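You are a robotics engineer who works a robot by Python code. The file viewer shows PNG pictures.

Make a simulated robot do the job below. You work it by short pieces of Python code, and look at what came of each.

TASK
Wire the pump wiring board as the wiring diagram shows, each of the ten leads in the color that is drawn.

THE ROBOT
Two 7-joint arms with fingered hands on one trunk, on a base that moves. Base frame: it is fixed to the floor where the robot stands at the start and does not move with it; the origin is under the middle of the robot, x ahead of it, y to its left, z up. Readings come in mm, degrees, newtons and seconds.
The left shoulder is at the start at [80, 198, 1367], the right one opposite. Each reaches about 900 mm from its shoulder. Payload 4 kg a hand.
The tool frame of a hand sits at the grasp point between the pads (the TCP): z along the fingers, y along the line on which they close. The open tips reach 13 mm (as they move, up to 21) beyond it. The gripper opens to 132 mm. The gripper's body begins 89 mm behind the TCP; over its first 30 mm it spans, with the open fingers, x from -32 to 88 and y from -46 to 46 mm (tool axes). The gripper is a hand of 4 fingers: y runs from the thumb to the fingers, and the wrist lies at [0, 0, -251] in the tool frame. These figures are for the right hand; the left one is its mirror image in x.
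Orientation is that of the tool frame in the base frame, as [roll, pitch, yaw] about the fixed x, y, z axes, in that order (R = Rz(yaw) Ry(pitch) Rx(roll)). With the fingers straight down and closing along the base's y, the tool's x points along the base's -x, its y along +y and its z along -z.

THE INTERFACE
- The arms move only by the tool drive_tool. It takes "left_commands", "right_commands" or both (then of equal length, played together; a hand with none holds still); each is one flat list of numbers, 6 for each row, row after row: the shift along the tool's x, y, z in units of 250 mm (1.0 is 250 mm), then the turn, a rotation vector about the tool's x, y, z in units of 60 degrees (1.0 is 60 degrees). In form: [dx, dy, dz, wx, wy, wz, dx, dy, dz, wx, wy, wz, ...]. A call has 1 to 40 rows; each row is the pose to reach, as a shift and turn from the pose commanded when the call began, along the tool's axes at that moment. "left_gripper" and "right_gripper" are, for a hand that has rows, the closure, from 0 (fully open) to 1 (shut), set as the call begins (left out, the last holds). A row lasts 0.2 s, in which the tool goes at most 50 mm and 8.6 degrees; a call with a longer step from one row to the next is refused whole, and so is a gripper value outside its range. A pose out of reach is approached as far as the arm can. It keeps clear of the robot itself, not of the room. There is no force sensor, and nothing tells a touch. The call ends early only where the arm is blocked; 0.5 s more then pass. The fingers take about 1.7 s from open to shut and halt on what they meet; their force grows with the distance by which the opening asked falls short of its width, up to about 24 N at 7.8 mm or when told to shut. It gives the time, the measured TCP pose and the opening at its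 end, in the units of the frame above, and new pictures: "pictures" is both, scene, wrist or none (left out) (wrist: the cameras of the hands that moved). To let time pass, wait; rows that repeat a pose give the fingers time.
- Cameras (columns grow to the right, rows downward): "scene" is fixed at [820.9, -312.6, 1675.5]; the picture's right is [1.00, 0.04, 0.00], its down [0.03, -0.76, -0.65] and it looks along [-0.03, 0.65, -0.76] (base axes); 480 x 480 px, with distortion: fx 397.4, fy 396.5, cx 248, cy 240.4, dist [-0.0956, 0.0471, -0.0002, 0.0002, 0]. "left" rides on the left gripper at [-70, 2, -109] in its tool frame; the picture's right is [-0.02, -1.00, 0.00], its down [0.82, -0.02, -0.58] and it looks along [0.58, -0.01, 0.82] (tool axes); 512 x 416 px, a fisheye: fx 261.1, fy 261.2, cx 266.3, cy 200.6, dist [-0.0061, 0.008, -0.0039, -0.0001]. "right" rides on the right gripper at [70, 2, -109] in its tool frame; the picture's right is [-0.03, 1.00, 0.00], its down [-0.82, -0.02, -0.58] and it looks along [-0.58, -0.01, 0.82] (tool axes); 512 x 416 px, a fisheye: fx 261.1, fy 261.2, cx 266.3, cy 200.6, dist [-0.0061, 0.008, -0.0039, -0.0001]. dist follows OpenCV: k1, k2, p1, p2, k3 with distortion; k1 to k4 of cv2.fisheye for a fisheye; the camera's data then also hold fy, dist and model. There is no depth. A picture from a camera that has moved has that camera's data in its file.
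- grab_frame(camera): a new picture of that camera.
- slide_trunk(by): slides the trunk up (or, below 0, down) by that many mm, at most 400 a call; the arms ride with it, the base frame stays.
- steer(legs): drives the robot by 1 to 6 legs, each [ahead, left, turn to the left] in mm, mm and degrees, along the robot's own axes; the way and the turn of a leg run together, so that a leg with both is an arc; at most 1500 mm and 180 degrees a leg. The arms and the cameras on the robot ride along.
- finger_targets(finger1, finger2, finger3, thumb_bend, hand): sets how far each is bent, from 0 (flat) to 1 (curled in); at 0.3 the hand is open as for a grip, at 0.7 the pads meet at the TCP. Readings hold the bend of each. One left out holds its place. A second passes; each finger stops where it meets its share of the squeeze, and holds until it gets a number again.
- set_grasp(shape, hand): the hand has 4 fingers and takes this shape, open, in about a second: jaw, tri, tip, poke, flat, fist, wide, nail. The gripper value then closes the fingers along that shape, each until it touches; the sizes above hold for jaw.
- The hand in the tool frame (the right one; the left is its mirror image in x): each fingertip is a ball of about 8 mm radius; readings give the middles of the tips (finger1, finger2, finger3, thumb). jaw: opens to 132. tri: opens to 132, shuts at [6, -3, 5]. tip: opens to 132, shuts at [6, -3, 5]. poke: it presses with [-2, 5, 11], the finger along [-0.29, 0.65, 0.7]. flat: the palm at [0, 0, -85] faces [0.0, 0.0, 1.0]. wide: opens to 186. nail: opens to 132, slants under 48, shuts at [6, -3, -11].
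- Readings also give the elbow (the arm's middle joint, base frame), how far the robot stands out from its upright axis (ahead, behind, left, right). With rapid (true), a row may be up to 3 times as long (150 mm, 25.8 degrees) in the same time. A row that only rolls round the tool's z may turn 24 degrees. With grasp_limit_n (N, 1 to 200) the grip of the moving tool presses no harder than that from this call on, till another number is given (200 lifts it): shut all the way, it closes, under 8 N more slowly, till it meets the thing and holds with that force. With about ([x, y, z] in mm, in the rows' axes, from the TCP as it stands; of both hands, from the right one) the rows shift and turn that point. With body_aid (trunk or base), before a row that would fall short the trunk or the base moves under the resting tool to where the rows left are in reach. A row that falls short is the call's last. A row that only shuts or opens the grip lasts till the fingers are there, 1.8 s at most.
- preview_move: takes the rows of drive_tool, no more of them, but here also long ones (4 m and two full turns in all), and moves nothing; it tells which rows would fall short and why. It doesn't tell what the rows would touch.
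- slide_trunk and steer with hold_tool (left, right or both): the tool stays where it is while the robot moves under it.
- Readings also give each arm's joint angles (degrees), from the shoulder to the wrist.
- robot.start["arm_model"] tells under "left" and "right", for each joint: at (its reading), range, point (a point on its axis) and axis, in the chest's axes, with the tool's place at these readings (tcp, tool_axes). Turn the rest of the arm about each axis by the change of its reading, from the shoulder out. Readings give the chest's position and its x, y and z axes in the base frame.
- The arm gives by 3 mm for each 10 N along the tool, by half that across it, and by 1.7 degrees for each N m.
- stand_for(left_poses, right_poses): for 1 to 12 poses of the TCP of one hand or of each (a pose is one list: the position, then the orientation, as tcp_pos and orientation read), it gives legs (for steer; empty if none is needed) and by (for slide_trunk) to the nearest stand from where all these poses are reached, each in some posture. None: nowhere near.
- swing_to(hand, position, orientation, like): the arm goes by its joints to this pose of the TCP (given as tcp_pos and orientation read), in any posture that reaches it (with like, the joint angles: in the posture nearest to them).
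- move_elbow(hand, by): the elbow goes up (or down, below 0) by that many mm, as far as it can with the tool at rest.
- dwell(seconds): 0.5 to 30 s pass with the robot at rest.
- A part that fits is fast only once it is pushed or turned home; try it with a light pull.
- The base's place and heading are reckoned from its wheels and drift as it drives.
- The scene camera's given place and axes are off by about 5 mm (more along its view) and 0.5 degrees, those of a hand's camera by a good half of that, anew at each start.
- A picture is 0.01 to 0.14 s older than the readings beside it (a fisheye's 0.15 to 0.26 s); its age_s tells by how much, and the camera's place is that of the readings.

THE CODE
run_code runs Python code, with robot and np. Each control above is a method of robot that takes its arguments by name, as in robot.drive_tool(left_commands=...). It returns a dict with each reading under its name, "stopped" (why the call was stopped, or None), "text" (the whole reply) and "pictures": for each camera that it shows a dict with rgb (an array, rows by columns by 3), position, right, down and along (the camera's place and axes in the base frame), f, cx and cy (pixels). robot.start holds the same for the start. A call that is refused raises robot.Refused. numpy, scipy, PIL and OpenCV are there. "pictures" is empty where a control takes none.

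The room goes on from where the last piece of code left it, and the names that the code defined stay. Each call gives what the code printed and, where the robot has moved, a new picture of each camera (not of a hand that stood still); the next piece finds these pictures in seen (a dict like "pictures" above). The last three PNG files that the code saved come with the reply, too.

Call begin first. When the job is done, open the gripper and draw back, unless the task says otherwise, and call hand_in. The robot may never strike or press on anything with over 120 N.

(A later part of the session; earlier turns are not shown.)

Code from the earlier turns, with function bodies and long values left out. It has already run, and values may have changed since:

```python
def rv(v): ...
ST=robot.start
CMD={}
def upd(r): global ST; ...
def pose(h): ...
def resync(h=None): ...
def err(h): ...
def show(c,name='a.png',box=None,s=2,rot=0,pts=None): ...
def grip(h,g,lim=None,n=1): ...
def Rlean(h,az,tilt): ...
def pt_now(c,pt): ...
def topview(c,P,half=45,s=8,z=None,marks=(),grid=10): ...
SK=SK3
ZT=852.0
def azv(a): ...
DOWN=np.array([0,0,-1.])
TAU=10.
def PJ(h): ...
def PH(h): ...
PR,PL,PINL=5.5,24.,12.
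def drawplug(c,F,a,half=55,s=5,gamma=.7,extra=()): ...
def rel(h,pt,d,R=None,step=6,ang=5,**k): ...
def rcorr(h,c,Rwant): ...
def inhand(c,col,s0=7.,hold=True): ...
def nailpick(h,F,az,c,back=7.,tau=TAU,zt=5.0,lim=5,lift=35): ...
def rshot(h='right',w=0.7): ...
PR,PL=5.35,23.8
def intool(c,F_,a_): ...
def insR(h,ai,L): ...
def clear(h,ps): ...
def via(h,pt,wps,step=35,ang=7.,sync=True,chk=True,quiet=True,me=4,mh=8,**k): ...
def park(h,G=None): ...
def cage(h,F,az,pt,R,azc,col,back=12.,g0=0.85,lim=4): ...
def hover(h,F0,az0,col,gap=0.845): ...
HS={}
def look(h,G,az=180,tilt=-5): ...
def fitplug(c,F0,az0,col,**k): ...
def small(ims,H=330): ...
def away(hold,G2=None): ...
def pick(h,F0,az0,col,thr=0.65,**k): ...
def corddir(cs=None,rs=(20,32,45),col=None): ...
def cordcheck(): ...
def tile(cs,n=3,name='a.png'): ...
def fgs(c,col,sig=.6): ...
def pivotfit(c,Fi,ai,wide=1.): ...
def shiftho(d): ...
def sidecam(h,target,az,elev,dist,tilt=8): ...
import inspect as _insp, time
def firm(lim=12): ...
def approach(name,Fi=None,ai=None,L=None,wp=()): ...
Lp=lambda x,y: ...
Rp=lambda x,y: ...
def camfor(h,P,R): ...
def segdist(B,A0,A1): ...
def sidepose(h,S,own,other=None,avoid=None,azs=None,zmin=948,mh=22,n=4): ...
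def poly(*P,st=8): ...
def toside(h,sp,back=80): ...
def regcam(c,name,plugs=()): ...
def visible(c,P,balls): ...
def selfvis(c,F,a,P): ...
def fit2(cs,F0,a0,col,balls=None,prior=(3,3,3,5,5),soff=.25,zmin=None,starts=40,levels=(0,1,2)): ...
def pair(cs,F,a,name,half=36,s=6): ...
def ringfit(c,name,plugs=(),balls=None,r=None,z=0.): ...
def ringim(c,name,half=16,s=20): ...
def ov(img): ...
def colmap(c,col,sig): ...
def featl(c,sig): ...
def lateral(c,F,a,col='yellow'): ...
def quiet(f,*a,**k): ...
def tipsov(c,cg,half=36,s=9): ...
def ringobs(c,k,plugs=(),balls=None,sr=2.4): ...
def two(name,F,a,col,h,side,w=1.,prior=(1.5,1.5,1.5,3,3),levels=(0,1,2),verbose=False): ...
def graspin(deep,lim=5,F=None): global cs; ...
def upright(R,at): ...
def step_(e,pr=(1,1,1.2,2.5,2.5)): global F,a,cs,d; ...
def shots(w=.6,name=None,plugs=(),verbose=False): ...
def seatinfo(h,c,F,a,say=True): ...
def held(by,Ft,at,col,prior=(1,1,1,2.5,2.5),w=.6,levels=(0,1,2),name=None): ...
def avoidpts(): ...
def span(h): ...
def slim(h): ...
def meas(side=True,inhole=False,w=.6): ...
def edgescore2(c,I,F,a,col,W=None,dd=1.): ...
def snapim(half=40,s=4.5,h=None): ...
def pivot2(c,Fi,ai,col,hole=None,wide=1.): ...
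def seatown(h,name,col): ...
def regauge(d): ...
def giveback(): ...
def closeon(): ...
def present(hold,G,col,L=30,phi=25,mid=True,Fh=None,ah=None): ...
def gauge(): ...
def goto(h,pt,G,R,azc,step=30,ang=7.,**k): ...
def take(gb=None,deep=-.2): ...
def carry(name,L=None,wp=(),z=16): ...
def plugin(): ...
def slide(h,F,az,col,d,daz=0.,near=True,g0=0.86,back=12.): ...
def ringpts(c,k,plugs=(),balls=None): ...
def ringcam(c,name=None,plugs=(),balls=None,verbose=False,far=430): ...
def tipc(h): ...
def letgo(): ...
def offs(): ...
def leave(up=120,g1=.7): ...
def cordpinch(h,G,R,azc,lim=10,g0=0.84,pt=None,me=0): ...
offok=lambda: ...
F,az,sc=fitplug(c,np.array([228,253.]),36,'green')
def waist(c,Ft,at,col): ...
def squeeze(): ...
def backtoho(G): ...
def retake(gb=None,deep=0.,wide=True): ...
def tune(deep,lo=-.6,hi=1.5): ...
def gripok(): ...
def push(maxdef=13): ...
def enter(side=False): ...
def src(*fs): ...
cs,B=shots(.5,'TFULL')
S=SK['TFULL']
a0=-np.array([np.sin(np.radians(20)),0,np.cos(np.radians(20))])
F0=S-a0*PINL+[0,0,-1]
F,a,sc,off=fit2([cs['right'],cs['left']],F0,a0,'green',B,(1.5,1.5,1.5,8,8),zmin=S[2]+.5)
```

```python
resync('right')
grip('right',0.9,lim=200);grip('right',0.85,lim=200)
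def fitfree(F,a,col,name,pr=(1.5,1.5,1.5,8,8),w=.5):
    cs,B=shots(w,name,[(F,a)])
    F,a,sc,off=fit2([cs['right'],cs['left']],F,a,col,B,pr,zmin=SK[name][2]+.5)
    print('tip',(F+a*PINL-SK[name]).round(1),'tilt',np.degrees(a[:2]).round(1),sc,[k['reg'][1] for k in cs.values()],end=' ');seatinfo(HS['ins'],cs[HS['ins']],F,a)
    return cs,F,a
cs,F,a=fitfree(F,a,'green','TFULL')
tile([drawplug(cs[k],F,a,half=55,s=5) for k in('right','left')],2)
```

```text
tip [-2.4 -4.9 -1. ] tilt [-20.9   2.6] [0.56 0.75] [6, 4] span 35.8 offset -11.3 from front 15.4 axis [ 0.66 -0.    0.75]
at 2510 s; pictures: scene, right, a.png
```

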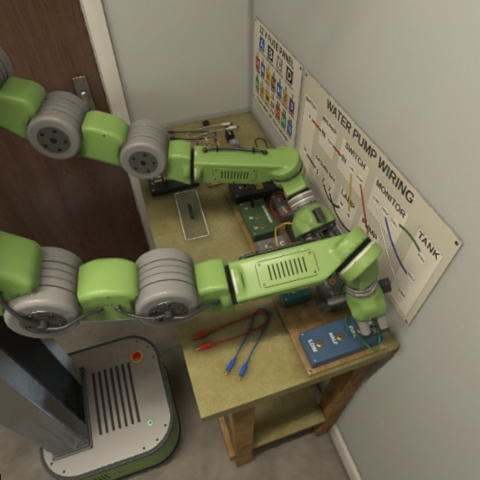

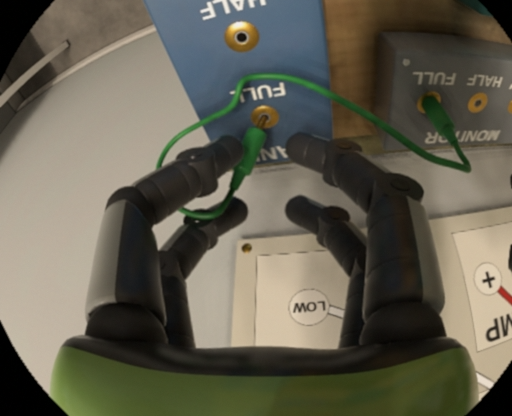

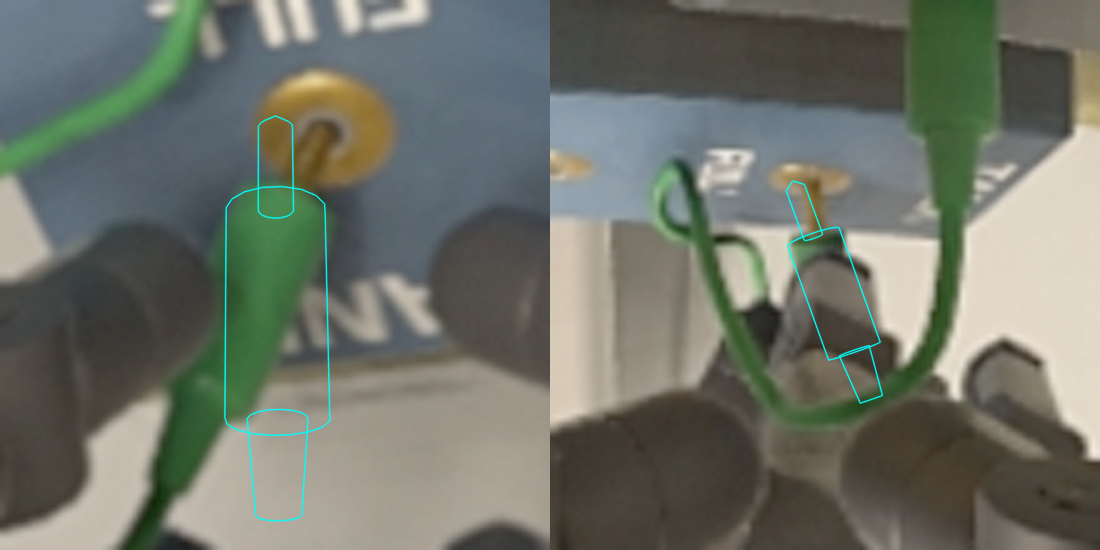

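```python
def fithole(cs,B,name,col,tilts):
    S=SK[name];best=None
    for tn,tu in tilts:
        a0=np.array([np.sin(np.radians(tn)),np.sin(np.radians(tu)),0]);a0[2]=-np.sqrt(1-a0@a0);F0=S-a0*PINL+[0,0,-1.2]
        F,a,sc,off=fit2([cs['right'],cs['left']],F0,a0,col,B,(1.,1.,1.,5,5),zmin=S[2]+.5)
        print((tn,tu),(F+a*PINL-S).round(1),np.degrees(np.arcsin(a[:2])).round(1),sc)
        if best is None or sum(sc)>best[0]: best=(sum(sc),F,a)
    return best[1:]
cs,B=shots(.5,'TFULL')
F,a=fithole(cs,B,'TFULL','green',[(-10,20),(-3,22),(-16,20)]);seatinfo('right',cs['right'],F,a)
print(intool(cs['right'],F,a), np.array(ST['right_fingertips']))
tile([drawplug(cs[k],F,a,half=55,s=5) for k in('right','left')],2)
```

```text
(-10, 20) [ 0.4 -0.3 -0.8] [-9.1 20.8] [0.81 0.77]
(-3, 22) [ 1.2 -1.  -0.8] [-4.9 18.4] [0.81 0.76]
(-16, 20) [ 0.2 -0.2 -1. ] [-11.4  22.1] [0.82 0.75]
span 35.8 offset -9.2 from front 14.1 axis [0.52 0.34 0.78]
(array([19.56, -4.05, 22.32]), array([0.52, 0.34, 0.78])) [[ 17.9  18.2   5.9]
 [-18.1  18.1   4.8]
 [-18.3 -17.5   5.3]
 [ 18.3 -17.6   4.6]]
at 2511 s; pictures: scene, a.png
```

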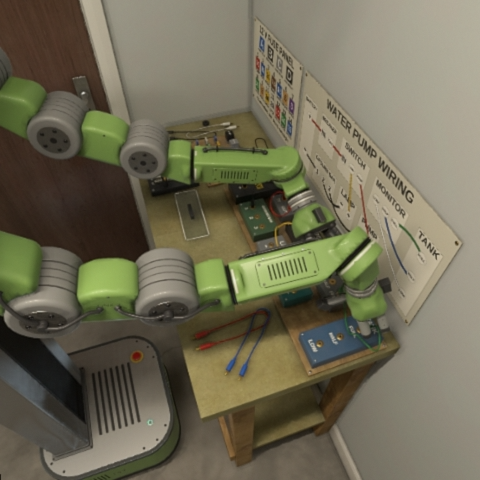

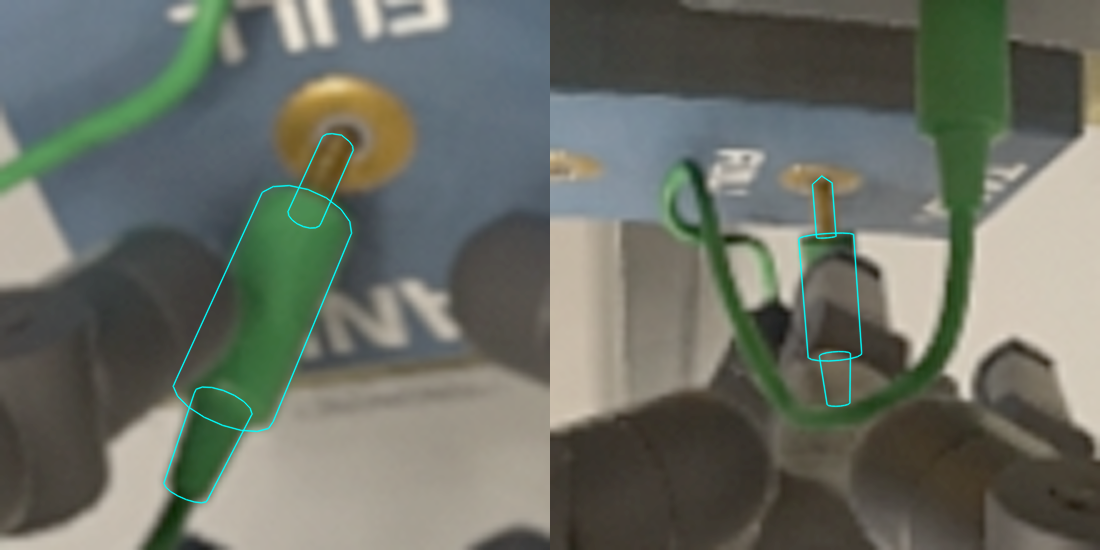

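```python
def toward(F,a,cs,sb=16,frac=1.,ky=1.):
    h=HS['ins'];c=cs[h];e=F-a*sb-pt_now(c,PJ(h));R=c['T'][1];y=R[:,1];e=e-y*(e@y)*(1-ky);print('move',(e*frac).round(1),'tool',(R.T@e*frac).round(1));rel(h,PJ(h),e*frac,step=1.5)
toward(F,a,cs,16,.45,.6)
cs,B=shots(.5,'TFULL')
F,a=fithole(cs,B,'TFULL','green',[(-10,21),(-18,18)]);seatinfo('right',cs['right'],F,a)
print(intool(cs['right'],F,a))
tile([drawplug(cs[k],F,a,half=55,s=5) for k in('right','left')],2)
```

```text
move [ 3.3 -3.3 -1.6] tool [-3.1 -2.6  2.8]
(-10, 21) [ 2.1 -1.3 -1. ] [-7.3 20.2] [0.8  0.75]
(-18, 18) [ 1.  -0.6 -1. ] [-12.8  23.1] [0.81 0.79]
span 35.8 offset -7.8 from front 14.1 axis [0.58 0.36 0.73]
(array([21.83, -2.53, 20.96]), array([0.58, 0.36, 0.73]))
at 2514 s; pictures: scene, right, a.png
```

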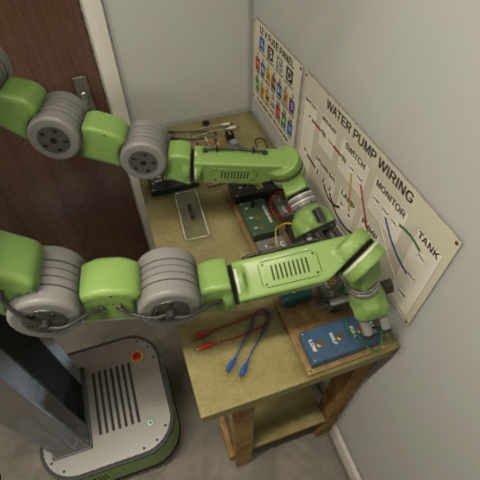

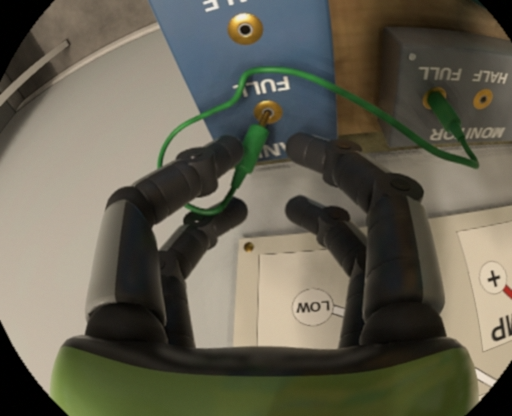

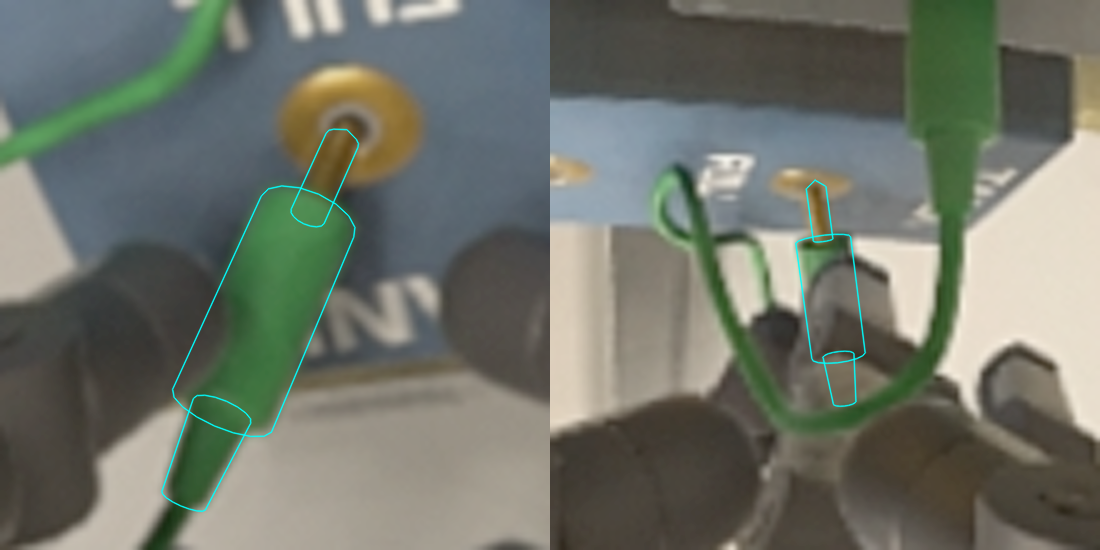

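```python
P,R=pose('left');print(R[:,2].round(2))
via('left',PJ('left'),[(P+R@PJ('left')+[0,55,0],R)],step=15,mh=0)
def turnthumb(deg,ax=None):
    h='right';P0,R0=CMD[h];th=np.array(ST[h+'_fingertips'])[3].astype(float);ax=np.array([0,0,1.]) if ax is None else ax
    rel(h,th,[0,0,0],rv(np.radians(deg)*ax)@R0,step=3,ang=2.5)
turnthumb(-15,-a)
cs,B=shots(.5,'TFULL')
F,a=fithole(cs,B,'TFULL','green',[(-13,24),(-20,24)]);seatinfo('right',cs['right'],F,a)
print(intool(cs['right'],F,a),err('right'),pose('right')[1][:,2])
tile([drawplug(cs[k],F,a,half=55,s=5) for k in('right','left')],2)
```

```text
[ 0.15 -0.85 -0.5 ]
(-13, 24) [-0.   2.1 -0.2] [-15.1  29.7] [0.78 0.8 ]
(-20, 24) [-0.1  2.4 -0.1] [-16.3  31.1] [0.78 0.82]
span 35.8 offset -7.3 from front 12.9 axis [0.66 0.44 0.61]
(array([23.46,  0.11, 18.6 ]), array([0.66, 0.44, 0.61])) (array([0.27, 2.38, 0.61]), array([ 0.02, -0.13, -0.12])) [ 0.2  -0.21 -0.96]
at 2518 s; pictures: scene, right, left, a.png
```

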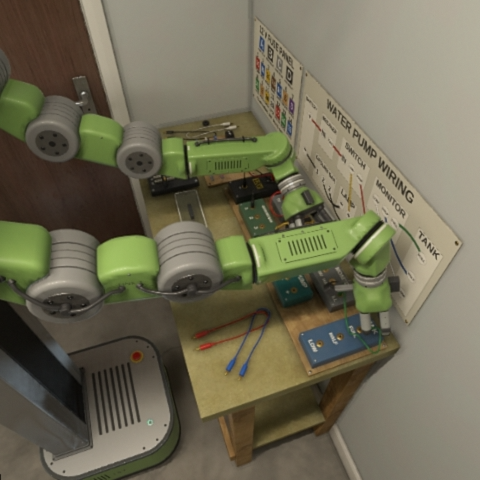

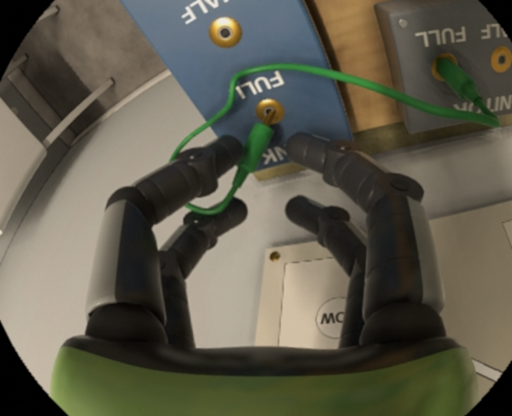

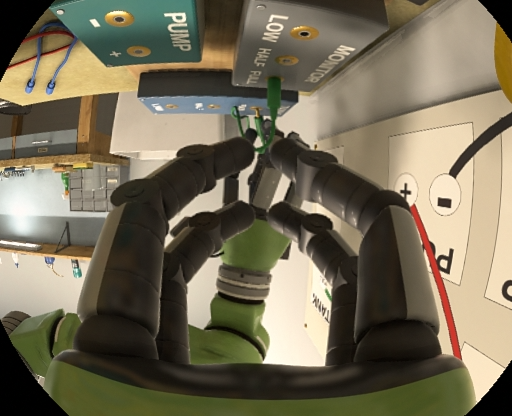

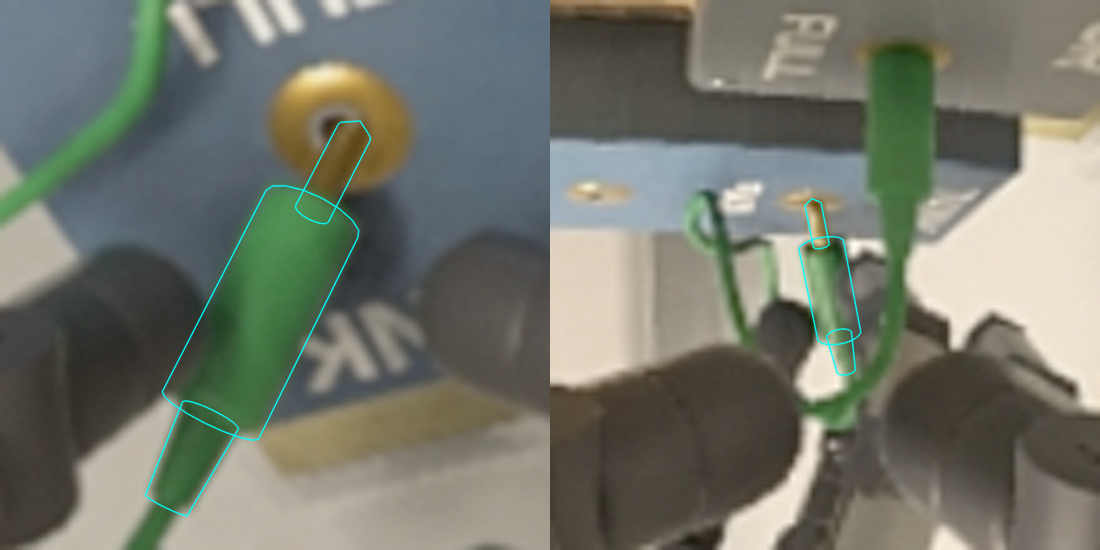

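```python
grip('right',0.92,lim=4);grip('right',1.0,lim=4);grip('right',1.0,lim=4)
c1=rshot('right',.5);print(span('right'))
rel('right',PJ('right'),[0,0,25],step=5)
cs,B=shots(.5,'TFULL');print(span('right'))
tile([show(c1,None,(160,80,370,260),2.4),show(cs['right'],None,(160,80,370,260),2.4),show(cs['left'],None,(200,80,330,190),4)],3)
```

```text
8.3
11.2
at 2525 s; pictures: scene, right, a.png
```

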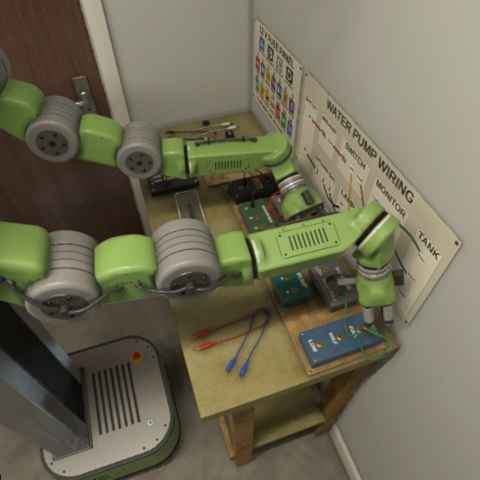

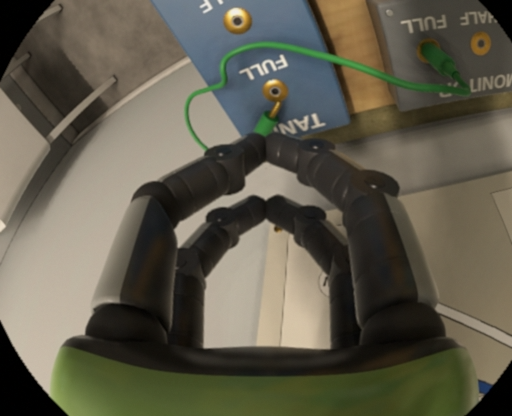

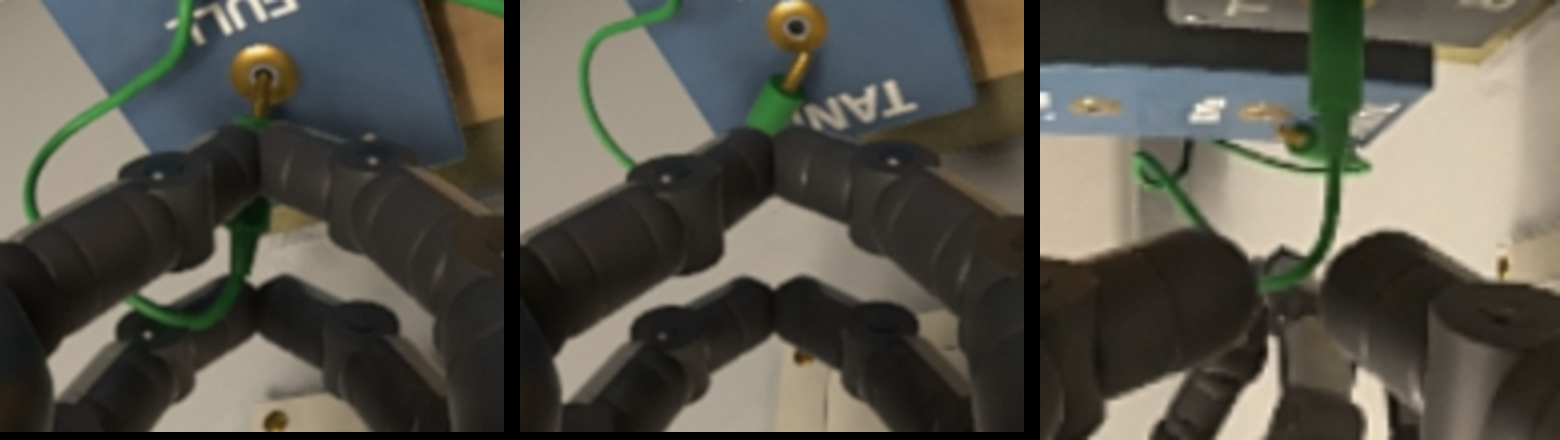

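```python
P,R=pose('left');via('left',PJ('left'),[(P+R@PJ('left')+[-30,20,50],R)],step=15,mh=0)
via('right',PJ('right'),[(np.array([385,50,985.]),Rlean('right',-10,22))],step=10,mh=0)
grip('right',0.45,lim=200)
c=ringcam(rshot('right',.6),'TFULL')
tile([c['rgb'],topview(c,[385,60],110,3,z=896)],2)
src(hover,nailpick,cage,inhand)
```

```text
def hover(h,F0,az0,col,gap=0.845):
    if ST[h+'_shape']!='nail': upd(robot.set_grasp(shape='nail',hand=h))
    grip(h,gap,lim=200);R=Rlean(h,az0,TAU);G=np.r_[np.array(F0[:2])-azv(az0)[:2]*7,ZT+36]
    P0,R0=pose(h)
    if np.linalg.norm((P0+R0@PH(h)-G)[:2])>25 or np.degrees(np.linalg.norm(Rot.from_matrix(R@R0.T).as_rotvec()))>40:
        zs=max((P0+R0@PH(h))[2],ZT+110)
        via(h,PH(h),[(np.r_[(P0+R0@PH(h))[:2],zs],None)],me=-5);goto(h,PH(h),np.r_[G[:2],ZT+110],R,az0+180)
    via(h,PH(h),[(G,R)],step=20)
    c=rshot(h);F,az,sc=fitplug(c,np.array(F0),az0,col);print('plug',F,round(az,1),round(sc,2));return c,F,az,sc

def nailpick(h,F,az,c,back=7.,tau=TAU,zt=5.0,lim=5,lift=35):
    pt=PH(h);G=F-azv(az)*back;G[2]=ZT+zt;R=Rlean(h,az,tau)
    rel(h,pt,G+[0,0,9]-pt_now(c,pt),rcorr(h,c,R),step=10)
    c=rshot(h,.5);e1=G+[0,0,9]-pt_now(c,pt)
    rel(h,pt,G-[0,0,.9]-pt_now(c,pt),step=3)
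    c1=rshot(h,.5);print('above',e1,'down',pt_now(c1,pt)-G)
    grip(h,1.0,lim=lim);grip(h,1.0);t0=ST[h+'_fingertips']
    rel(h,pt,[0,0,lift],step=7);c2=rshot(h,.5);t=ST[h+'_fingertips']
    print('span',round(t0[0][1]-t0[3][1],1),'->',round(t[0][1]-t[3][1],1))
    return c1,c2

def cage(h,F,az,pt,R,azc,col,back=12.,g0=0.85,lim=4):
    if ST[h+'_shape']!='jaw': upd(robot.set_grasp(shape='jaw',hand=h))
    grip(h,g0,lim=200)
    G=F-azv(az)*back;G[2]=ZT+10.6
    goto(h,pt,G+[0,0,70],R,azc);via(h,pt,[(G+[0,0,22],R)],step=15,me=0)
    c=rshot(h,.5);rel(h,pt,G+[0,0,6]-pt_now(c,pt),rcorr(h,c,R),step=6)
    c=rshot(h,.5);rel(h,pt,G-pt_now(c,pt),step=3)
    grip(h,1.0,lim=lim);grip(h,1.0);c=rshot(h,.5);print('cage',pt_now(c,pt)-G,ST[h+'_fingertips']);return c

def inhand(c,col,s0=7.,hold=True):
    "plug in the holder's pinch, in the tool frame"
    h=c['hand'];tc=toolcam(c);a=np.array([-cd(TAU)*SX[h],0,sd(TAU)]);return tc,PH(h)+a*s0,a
at 2532 s; pictures: scene, right, left, a.png
```

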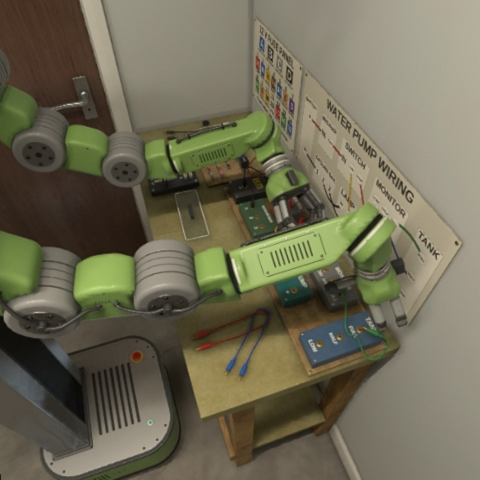

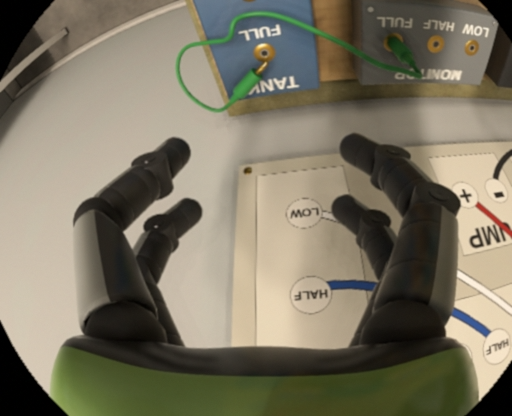

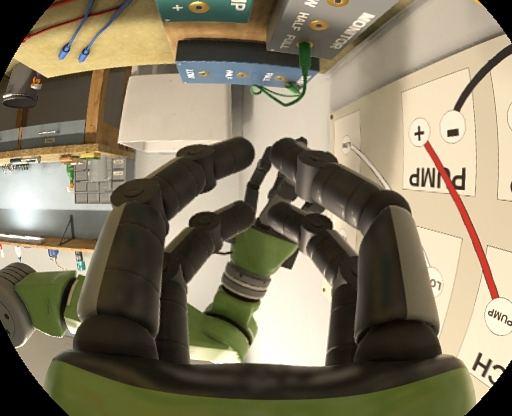

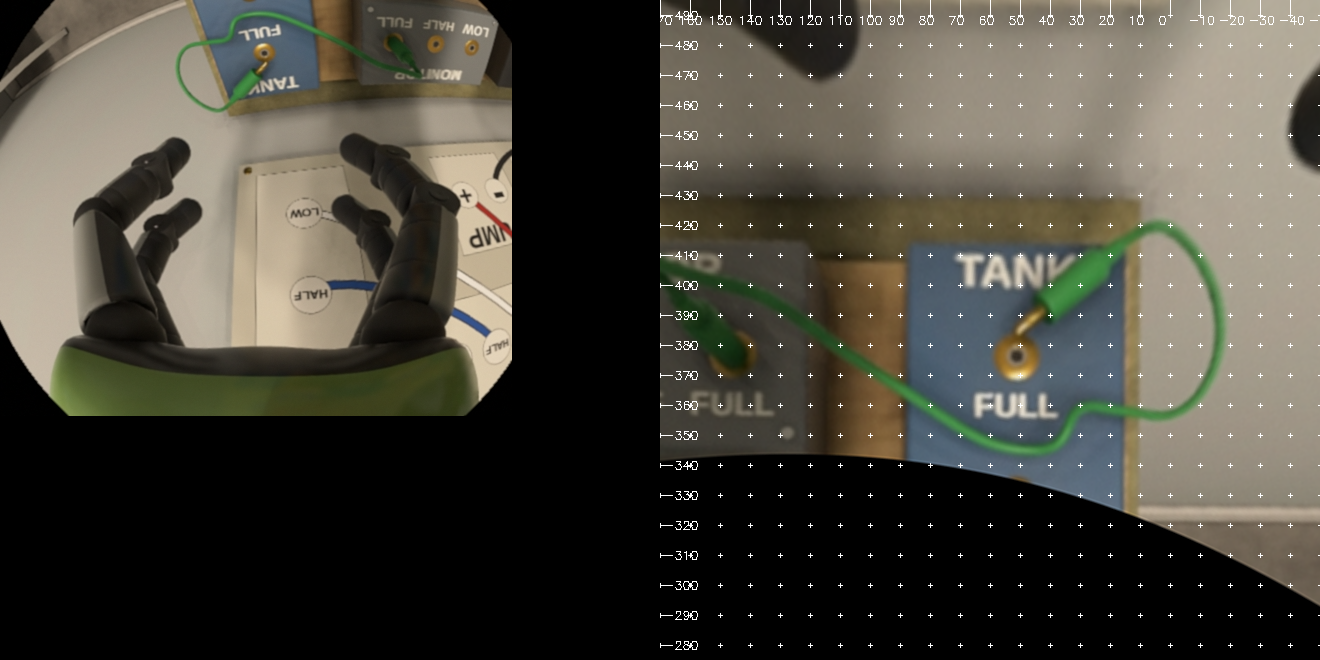

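```python
park('left',np.array([170,560,1060.]))
h='right';upd(robot.set_grasp(shape='nail',hand=h));grip(h,.845,lim=200)
F0=np.array([393,41,891+5.3]);az0=128;print(TAU,PH(h))
R=Rlean(h,az0-180,TAU);G=np.r_[F0[:2]-azv(az0)[:2]*12,891+36]
via(h,PH(h),[(G+[0,0,30],R),(G,R)],step=12)
c=ringcam(rshot(h),'TFULL');F,az,sc=fitplug(c,F0,az0,'green');print(F,az,sc,c['reg'])
tile([drawplug(c,F,azv(az),half=60,s=4)])
```

```text
10.0 [18.   0.  -8.5]
CLEARANCE right (np.float64(-5.5231281267213035), 'wall') 417.20139320498066
Traceback (most recent call last):
  File "code244", line 5, in <module>
    via(h,PH(h),[(G+[0,0,30],R),(G,R)],step=12)
    ~~~^^^^^^^^^^^^^^^^^^^^^^^^^^^^^^^^^^^^^^^^
  File "code61", line 26, in via
    if we[0]<me or wh<mh: print('CLEARANCE',h,we,wh);raise Short()
                                                     ^^^^^^^^^^^^^
Short
at 2540 s; pictures: scene, right, left
```

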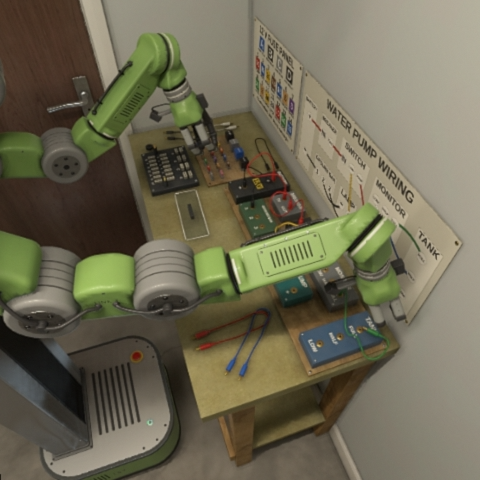

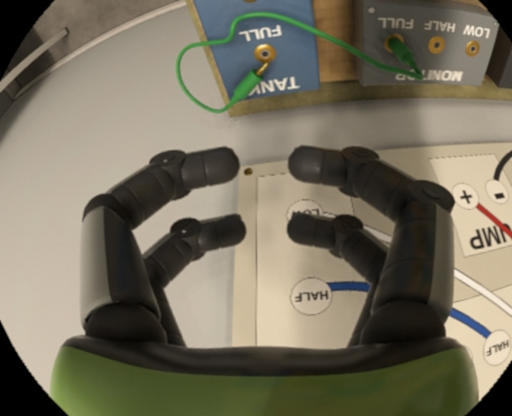

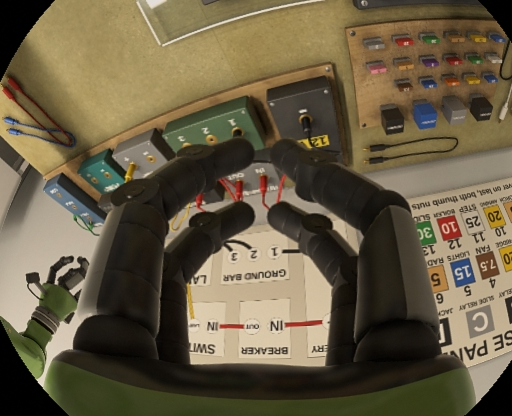

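```python
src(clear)
for yaw in(-52,-42,-32):
  for tau in(10,20,28):
    for back in (7,12):
        R=Rlean(h,yaw,tau);G=np.r_[F0[:2]-azv(az0)[:2]*back,891+5]
        print(yaw,tau,back,clear(h,[(G-R@PH(h),R)])[0],end='; ')
    print()
```

```text
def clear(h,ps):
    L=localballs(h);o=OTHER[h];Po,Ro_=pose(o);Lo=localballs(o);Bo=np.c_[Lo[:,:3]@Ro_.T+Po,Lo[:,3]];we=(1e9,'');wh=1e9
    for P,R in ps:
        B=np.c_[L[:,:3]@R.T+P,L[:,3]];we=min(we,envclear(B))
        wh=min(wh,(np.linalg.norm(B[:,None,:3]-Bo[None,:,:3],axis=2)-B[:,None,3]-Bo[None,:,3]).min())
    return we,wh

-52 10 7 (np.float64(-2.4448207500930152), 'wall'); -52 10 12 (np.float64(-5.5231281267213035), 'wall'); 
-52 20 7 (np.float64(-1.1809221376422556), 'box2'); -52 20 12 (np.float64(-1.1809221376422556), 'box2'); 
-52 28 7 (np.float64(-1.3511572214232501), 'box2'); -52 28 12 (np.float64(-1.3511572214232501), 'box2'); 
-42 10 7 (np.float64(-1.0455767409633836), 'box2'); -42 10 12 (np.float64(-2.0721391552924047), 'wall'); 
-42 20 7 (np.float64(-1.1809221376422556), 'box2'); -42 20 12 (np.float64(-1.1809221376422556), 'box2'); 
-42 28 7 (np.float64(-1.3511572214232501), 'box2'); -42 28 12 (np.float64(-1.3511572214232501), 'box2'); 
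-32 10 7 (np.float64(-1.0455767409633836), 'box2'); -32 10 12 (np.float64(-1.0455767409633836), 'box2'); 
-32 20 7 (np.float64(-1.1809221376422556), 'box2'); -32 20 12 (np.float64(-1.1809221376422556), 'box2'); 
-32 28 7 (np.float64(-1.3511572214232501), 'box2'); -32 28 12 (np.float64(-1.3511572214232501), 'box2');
at 2540 s; pictures: none, as the robot has not moved
```

```python
R=Rlean(h,-44,20);G=np.r_[F0[:2]-azv(az0)[:2]*9,891+36]
print(clear(h,[(G-R@PH(h),R)]))
via(h,PH(h),[(G+[0,0,30],R),(G,R)],step=12)
c=ringcam(rshot(h),'TFULL');F,az,sc=fitplug(c,F0,az0,'green');print(F,az,sc,c['reg'])
tile([drawplug(c,F,azv(az),half=60,s=4)])
```

```text
((np.float64(5.127604423556022), 'wall'), np.float64(402.8709285969105))
[397.64  51.57 857.35] 141.46213974172113 0.42491099509223323 (array([ 0.19,  0.29, -1.47]), 2)
at 2543 s; pictures: scene, right, a.png
```

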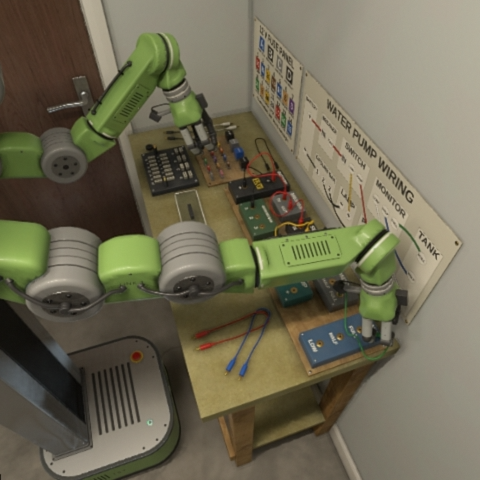

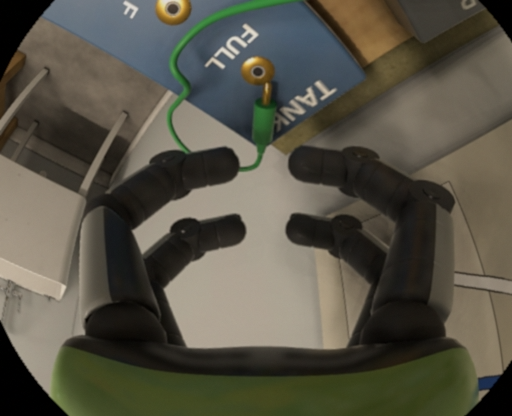

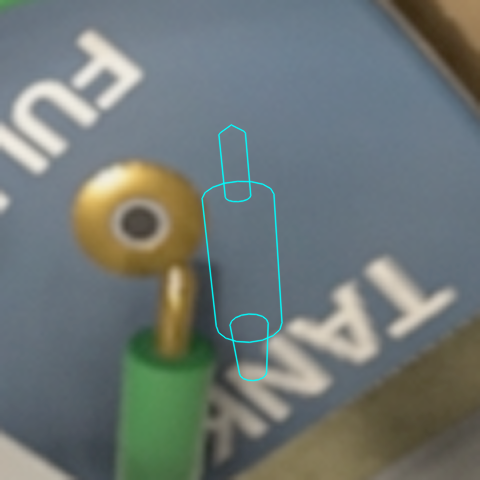

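```python
_ZT=ZT
try:
    ZT=891.;F,az,sc=fitplug(c,F0,az0,'green')
finally: ZT=_ZT
print(F,az,sc)
if abs(F[2]-896.3)>1 or sc<.6:
    F,a,sc,_=fit2([c],F0,azv(az0),'green',None,(2,2,.2,4,4));az=np.degrees(np.arctan2(a[1],a[0]));print(F,a,sc)
tile([drawplug(c,F,azv(az),half=60,s=4)])
```

```text
[391.75  42.3  896.35] 129.7681382089659 0.8139930750091874
at 2543 s; pictures: a.png
```

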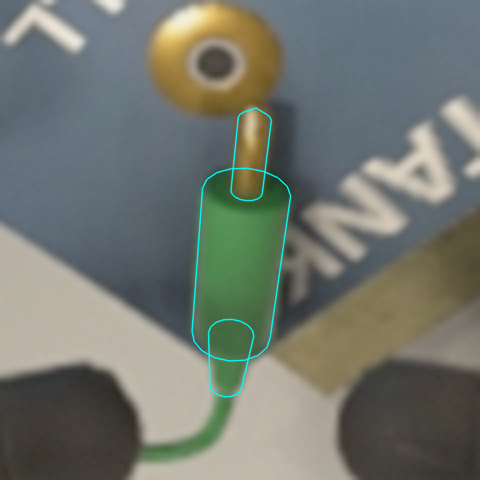

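```python
pt=PH(h);G=F-azv(az)*10;G[2]=891+5.2;R=Rlean(h,-46,19)
print(clear(h,[(G-R@pt,R)]),pt_now(c,pt))
rel(h,pt,G+[0,0,9]-pt_now(c,pt),rcorr(h,c,R),step=8)
c=ringcam(rshot(h,.5),'TFULL');print(G+[0,0,9]-pt_now(c,pt))
rel(h,pt,G-[0,0,.7]-pt_now(c,pt),step=3)
c1=ringcam(rshot(h,.5),'TFULL');print('down',pt_now(c1,pt)-G)
grip(h,1.0,lim=5);grip(h,1.0);s0=span(h)
rel(h,pt,[-5,0,35],step=7);c2=rshot(h,.5);print(s0,span(h))
tile([show(k,None,(170,70,360,240),3) for k in(c1,c2)])
```

```text
((np.float64(-0.9634442732019579), 'box2'), np.float64(401.6593479473054)) [398.15  34.16 925.45]
[ 1.95 -1.33 -1.8 ]
down [-0.06 -0.43  0.21]
21.6 22.6
at 2550 s; pictures: scene, right, a.png
```

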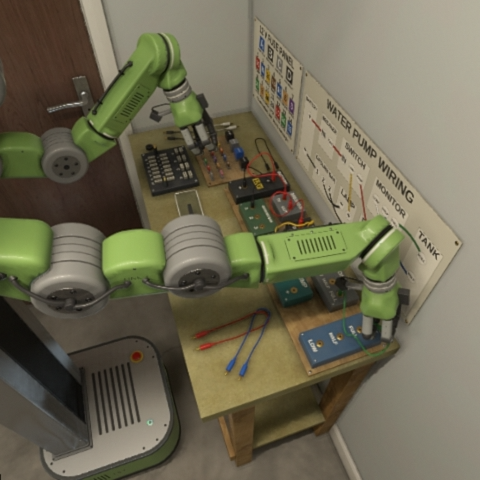

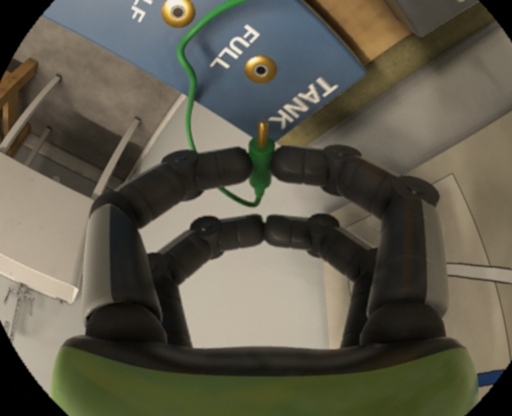

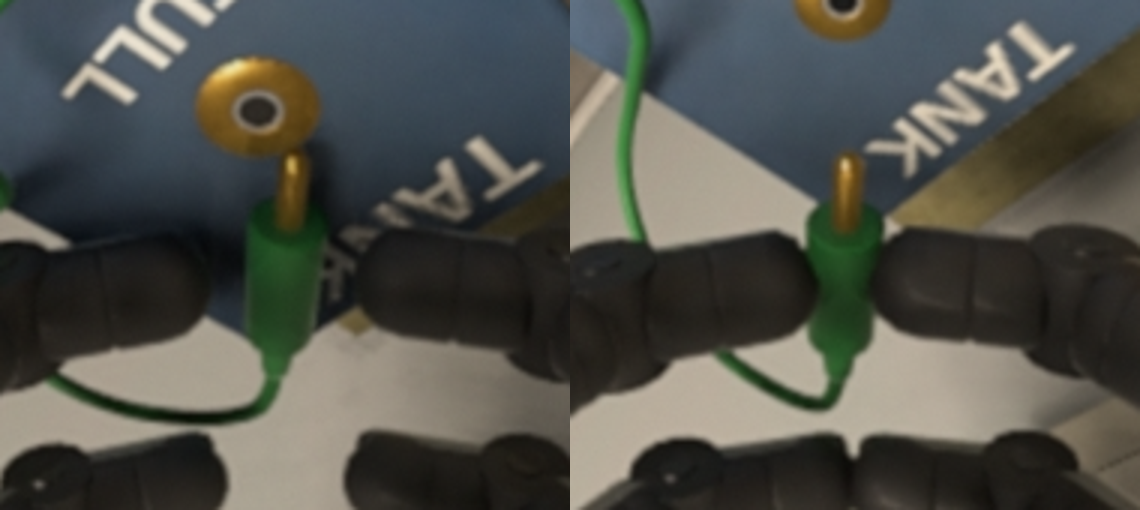

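```python
R=Rlean(h,-35,19)
via(h,pt,[(np.array([370,60,975.]),R),(np.array([260,200,975.]),R),(np.array([160,290,930.]),R)],step=15,me=0)
c=rshot(h,.5);print(span(h))
via(h,pt,[(np.array([160,290,ZT+16.]),R)],step=10,me=0)
c1=rshot(h,.5);print(span(h),pt_now(c1,pt))
tile([c['rgb'],c1['rgb']])
```

```text
12.8
12.8 [160.52 291.07 868.28]
at 2558 s; pictures: scene, right, a.png
```

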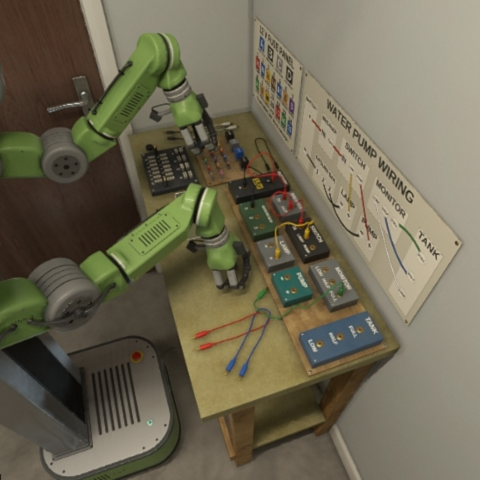

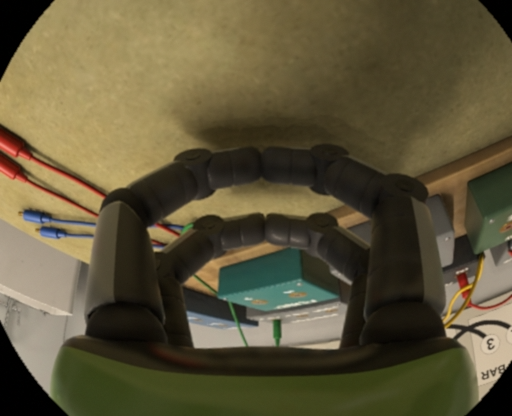

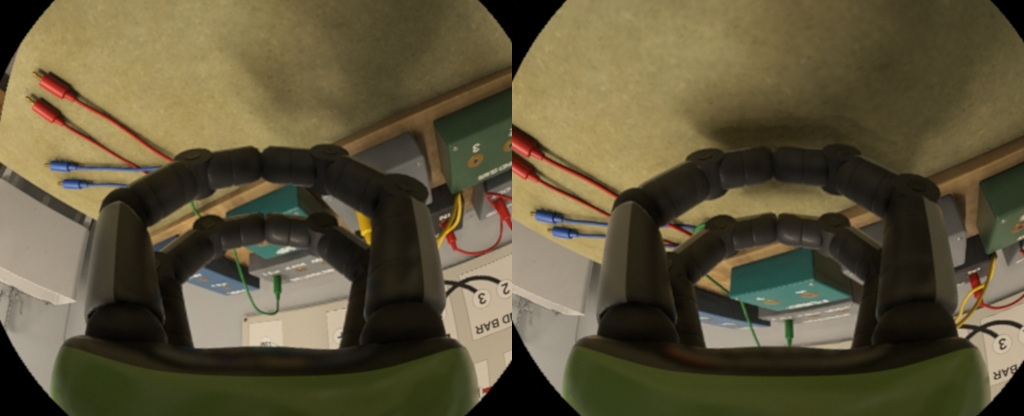

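```python
via(h,pt,[(np.array([160,270,960.]),R)],step=15,me=0)
upd(robot.set_grasp(shape='jaw',hand=h))
c=look('right',np.array([215,215,975.]),180,-12)
tile([c['rgb'],topview(c,[230,200],130,3)])
```

```text
at 2564 s; pictures: scene, right, a.png
```

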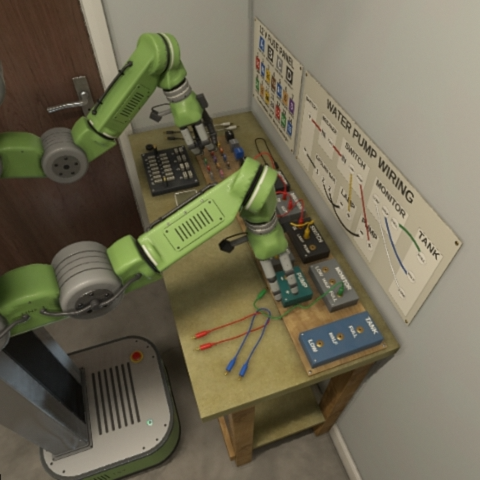

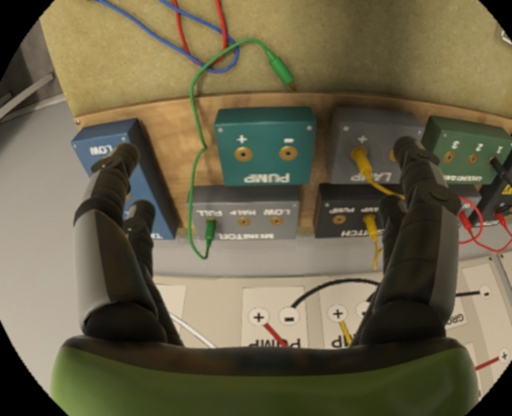

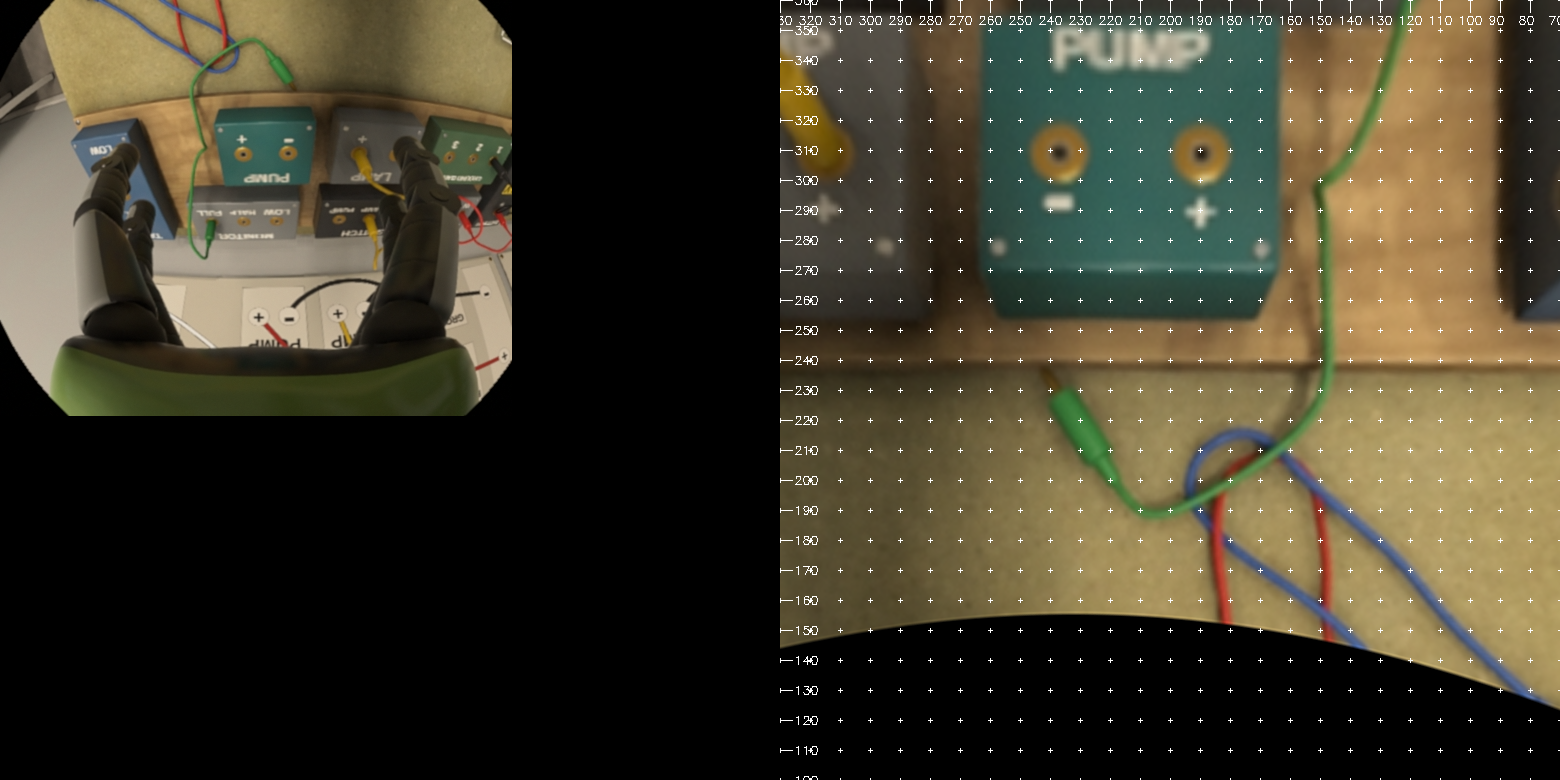

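```python
F,az,sc=fitplug(c,np.array([228,236,ZT+5.3]),33,'green');print(F,az,sc)
F2,az2=slide('right',F,az,'green',[[-25,8],[-50,35]],daz=45,near=False,g0=.87,back=17.)
print(F2,az2)
c=look('right',np.array([200,255,975.]),180,-12)
tile([c['rgb'],topview(c,[210,240],100,3,marks=[F2])])
```

```text
[227.51 236.29 857.35] 32.56086683328138 0.9081589055606034
cage [-1.36  0.29  2.44] [[18.3, 5.4, 5.2], [-18.2, 6.5, 4.7], [-18.5, -8.7, 4.4], [19.1, -6.5, 4.8]]
[166.85 278.75 857.35] 77.56086683328138
at 2585 s; pictures: scene, right, a.png
```

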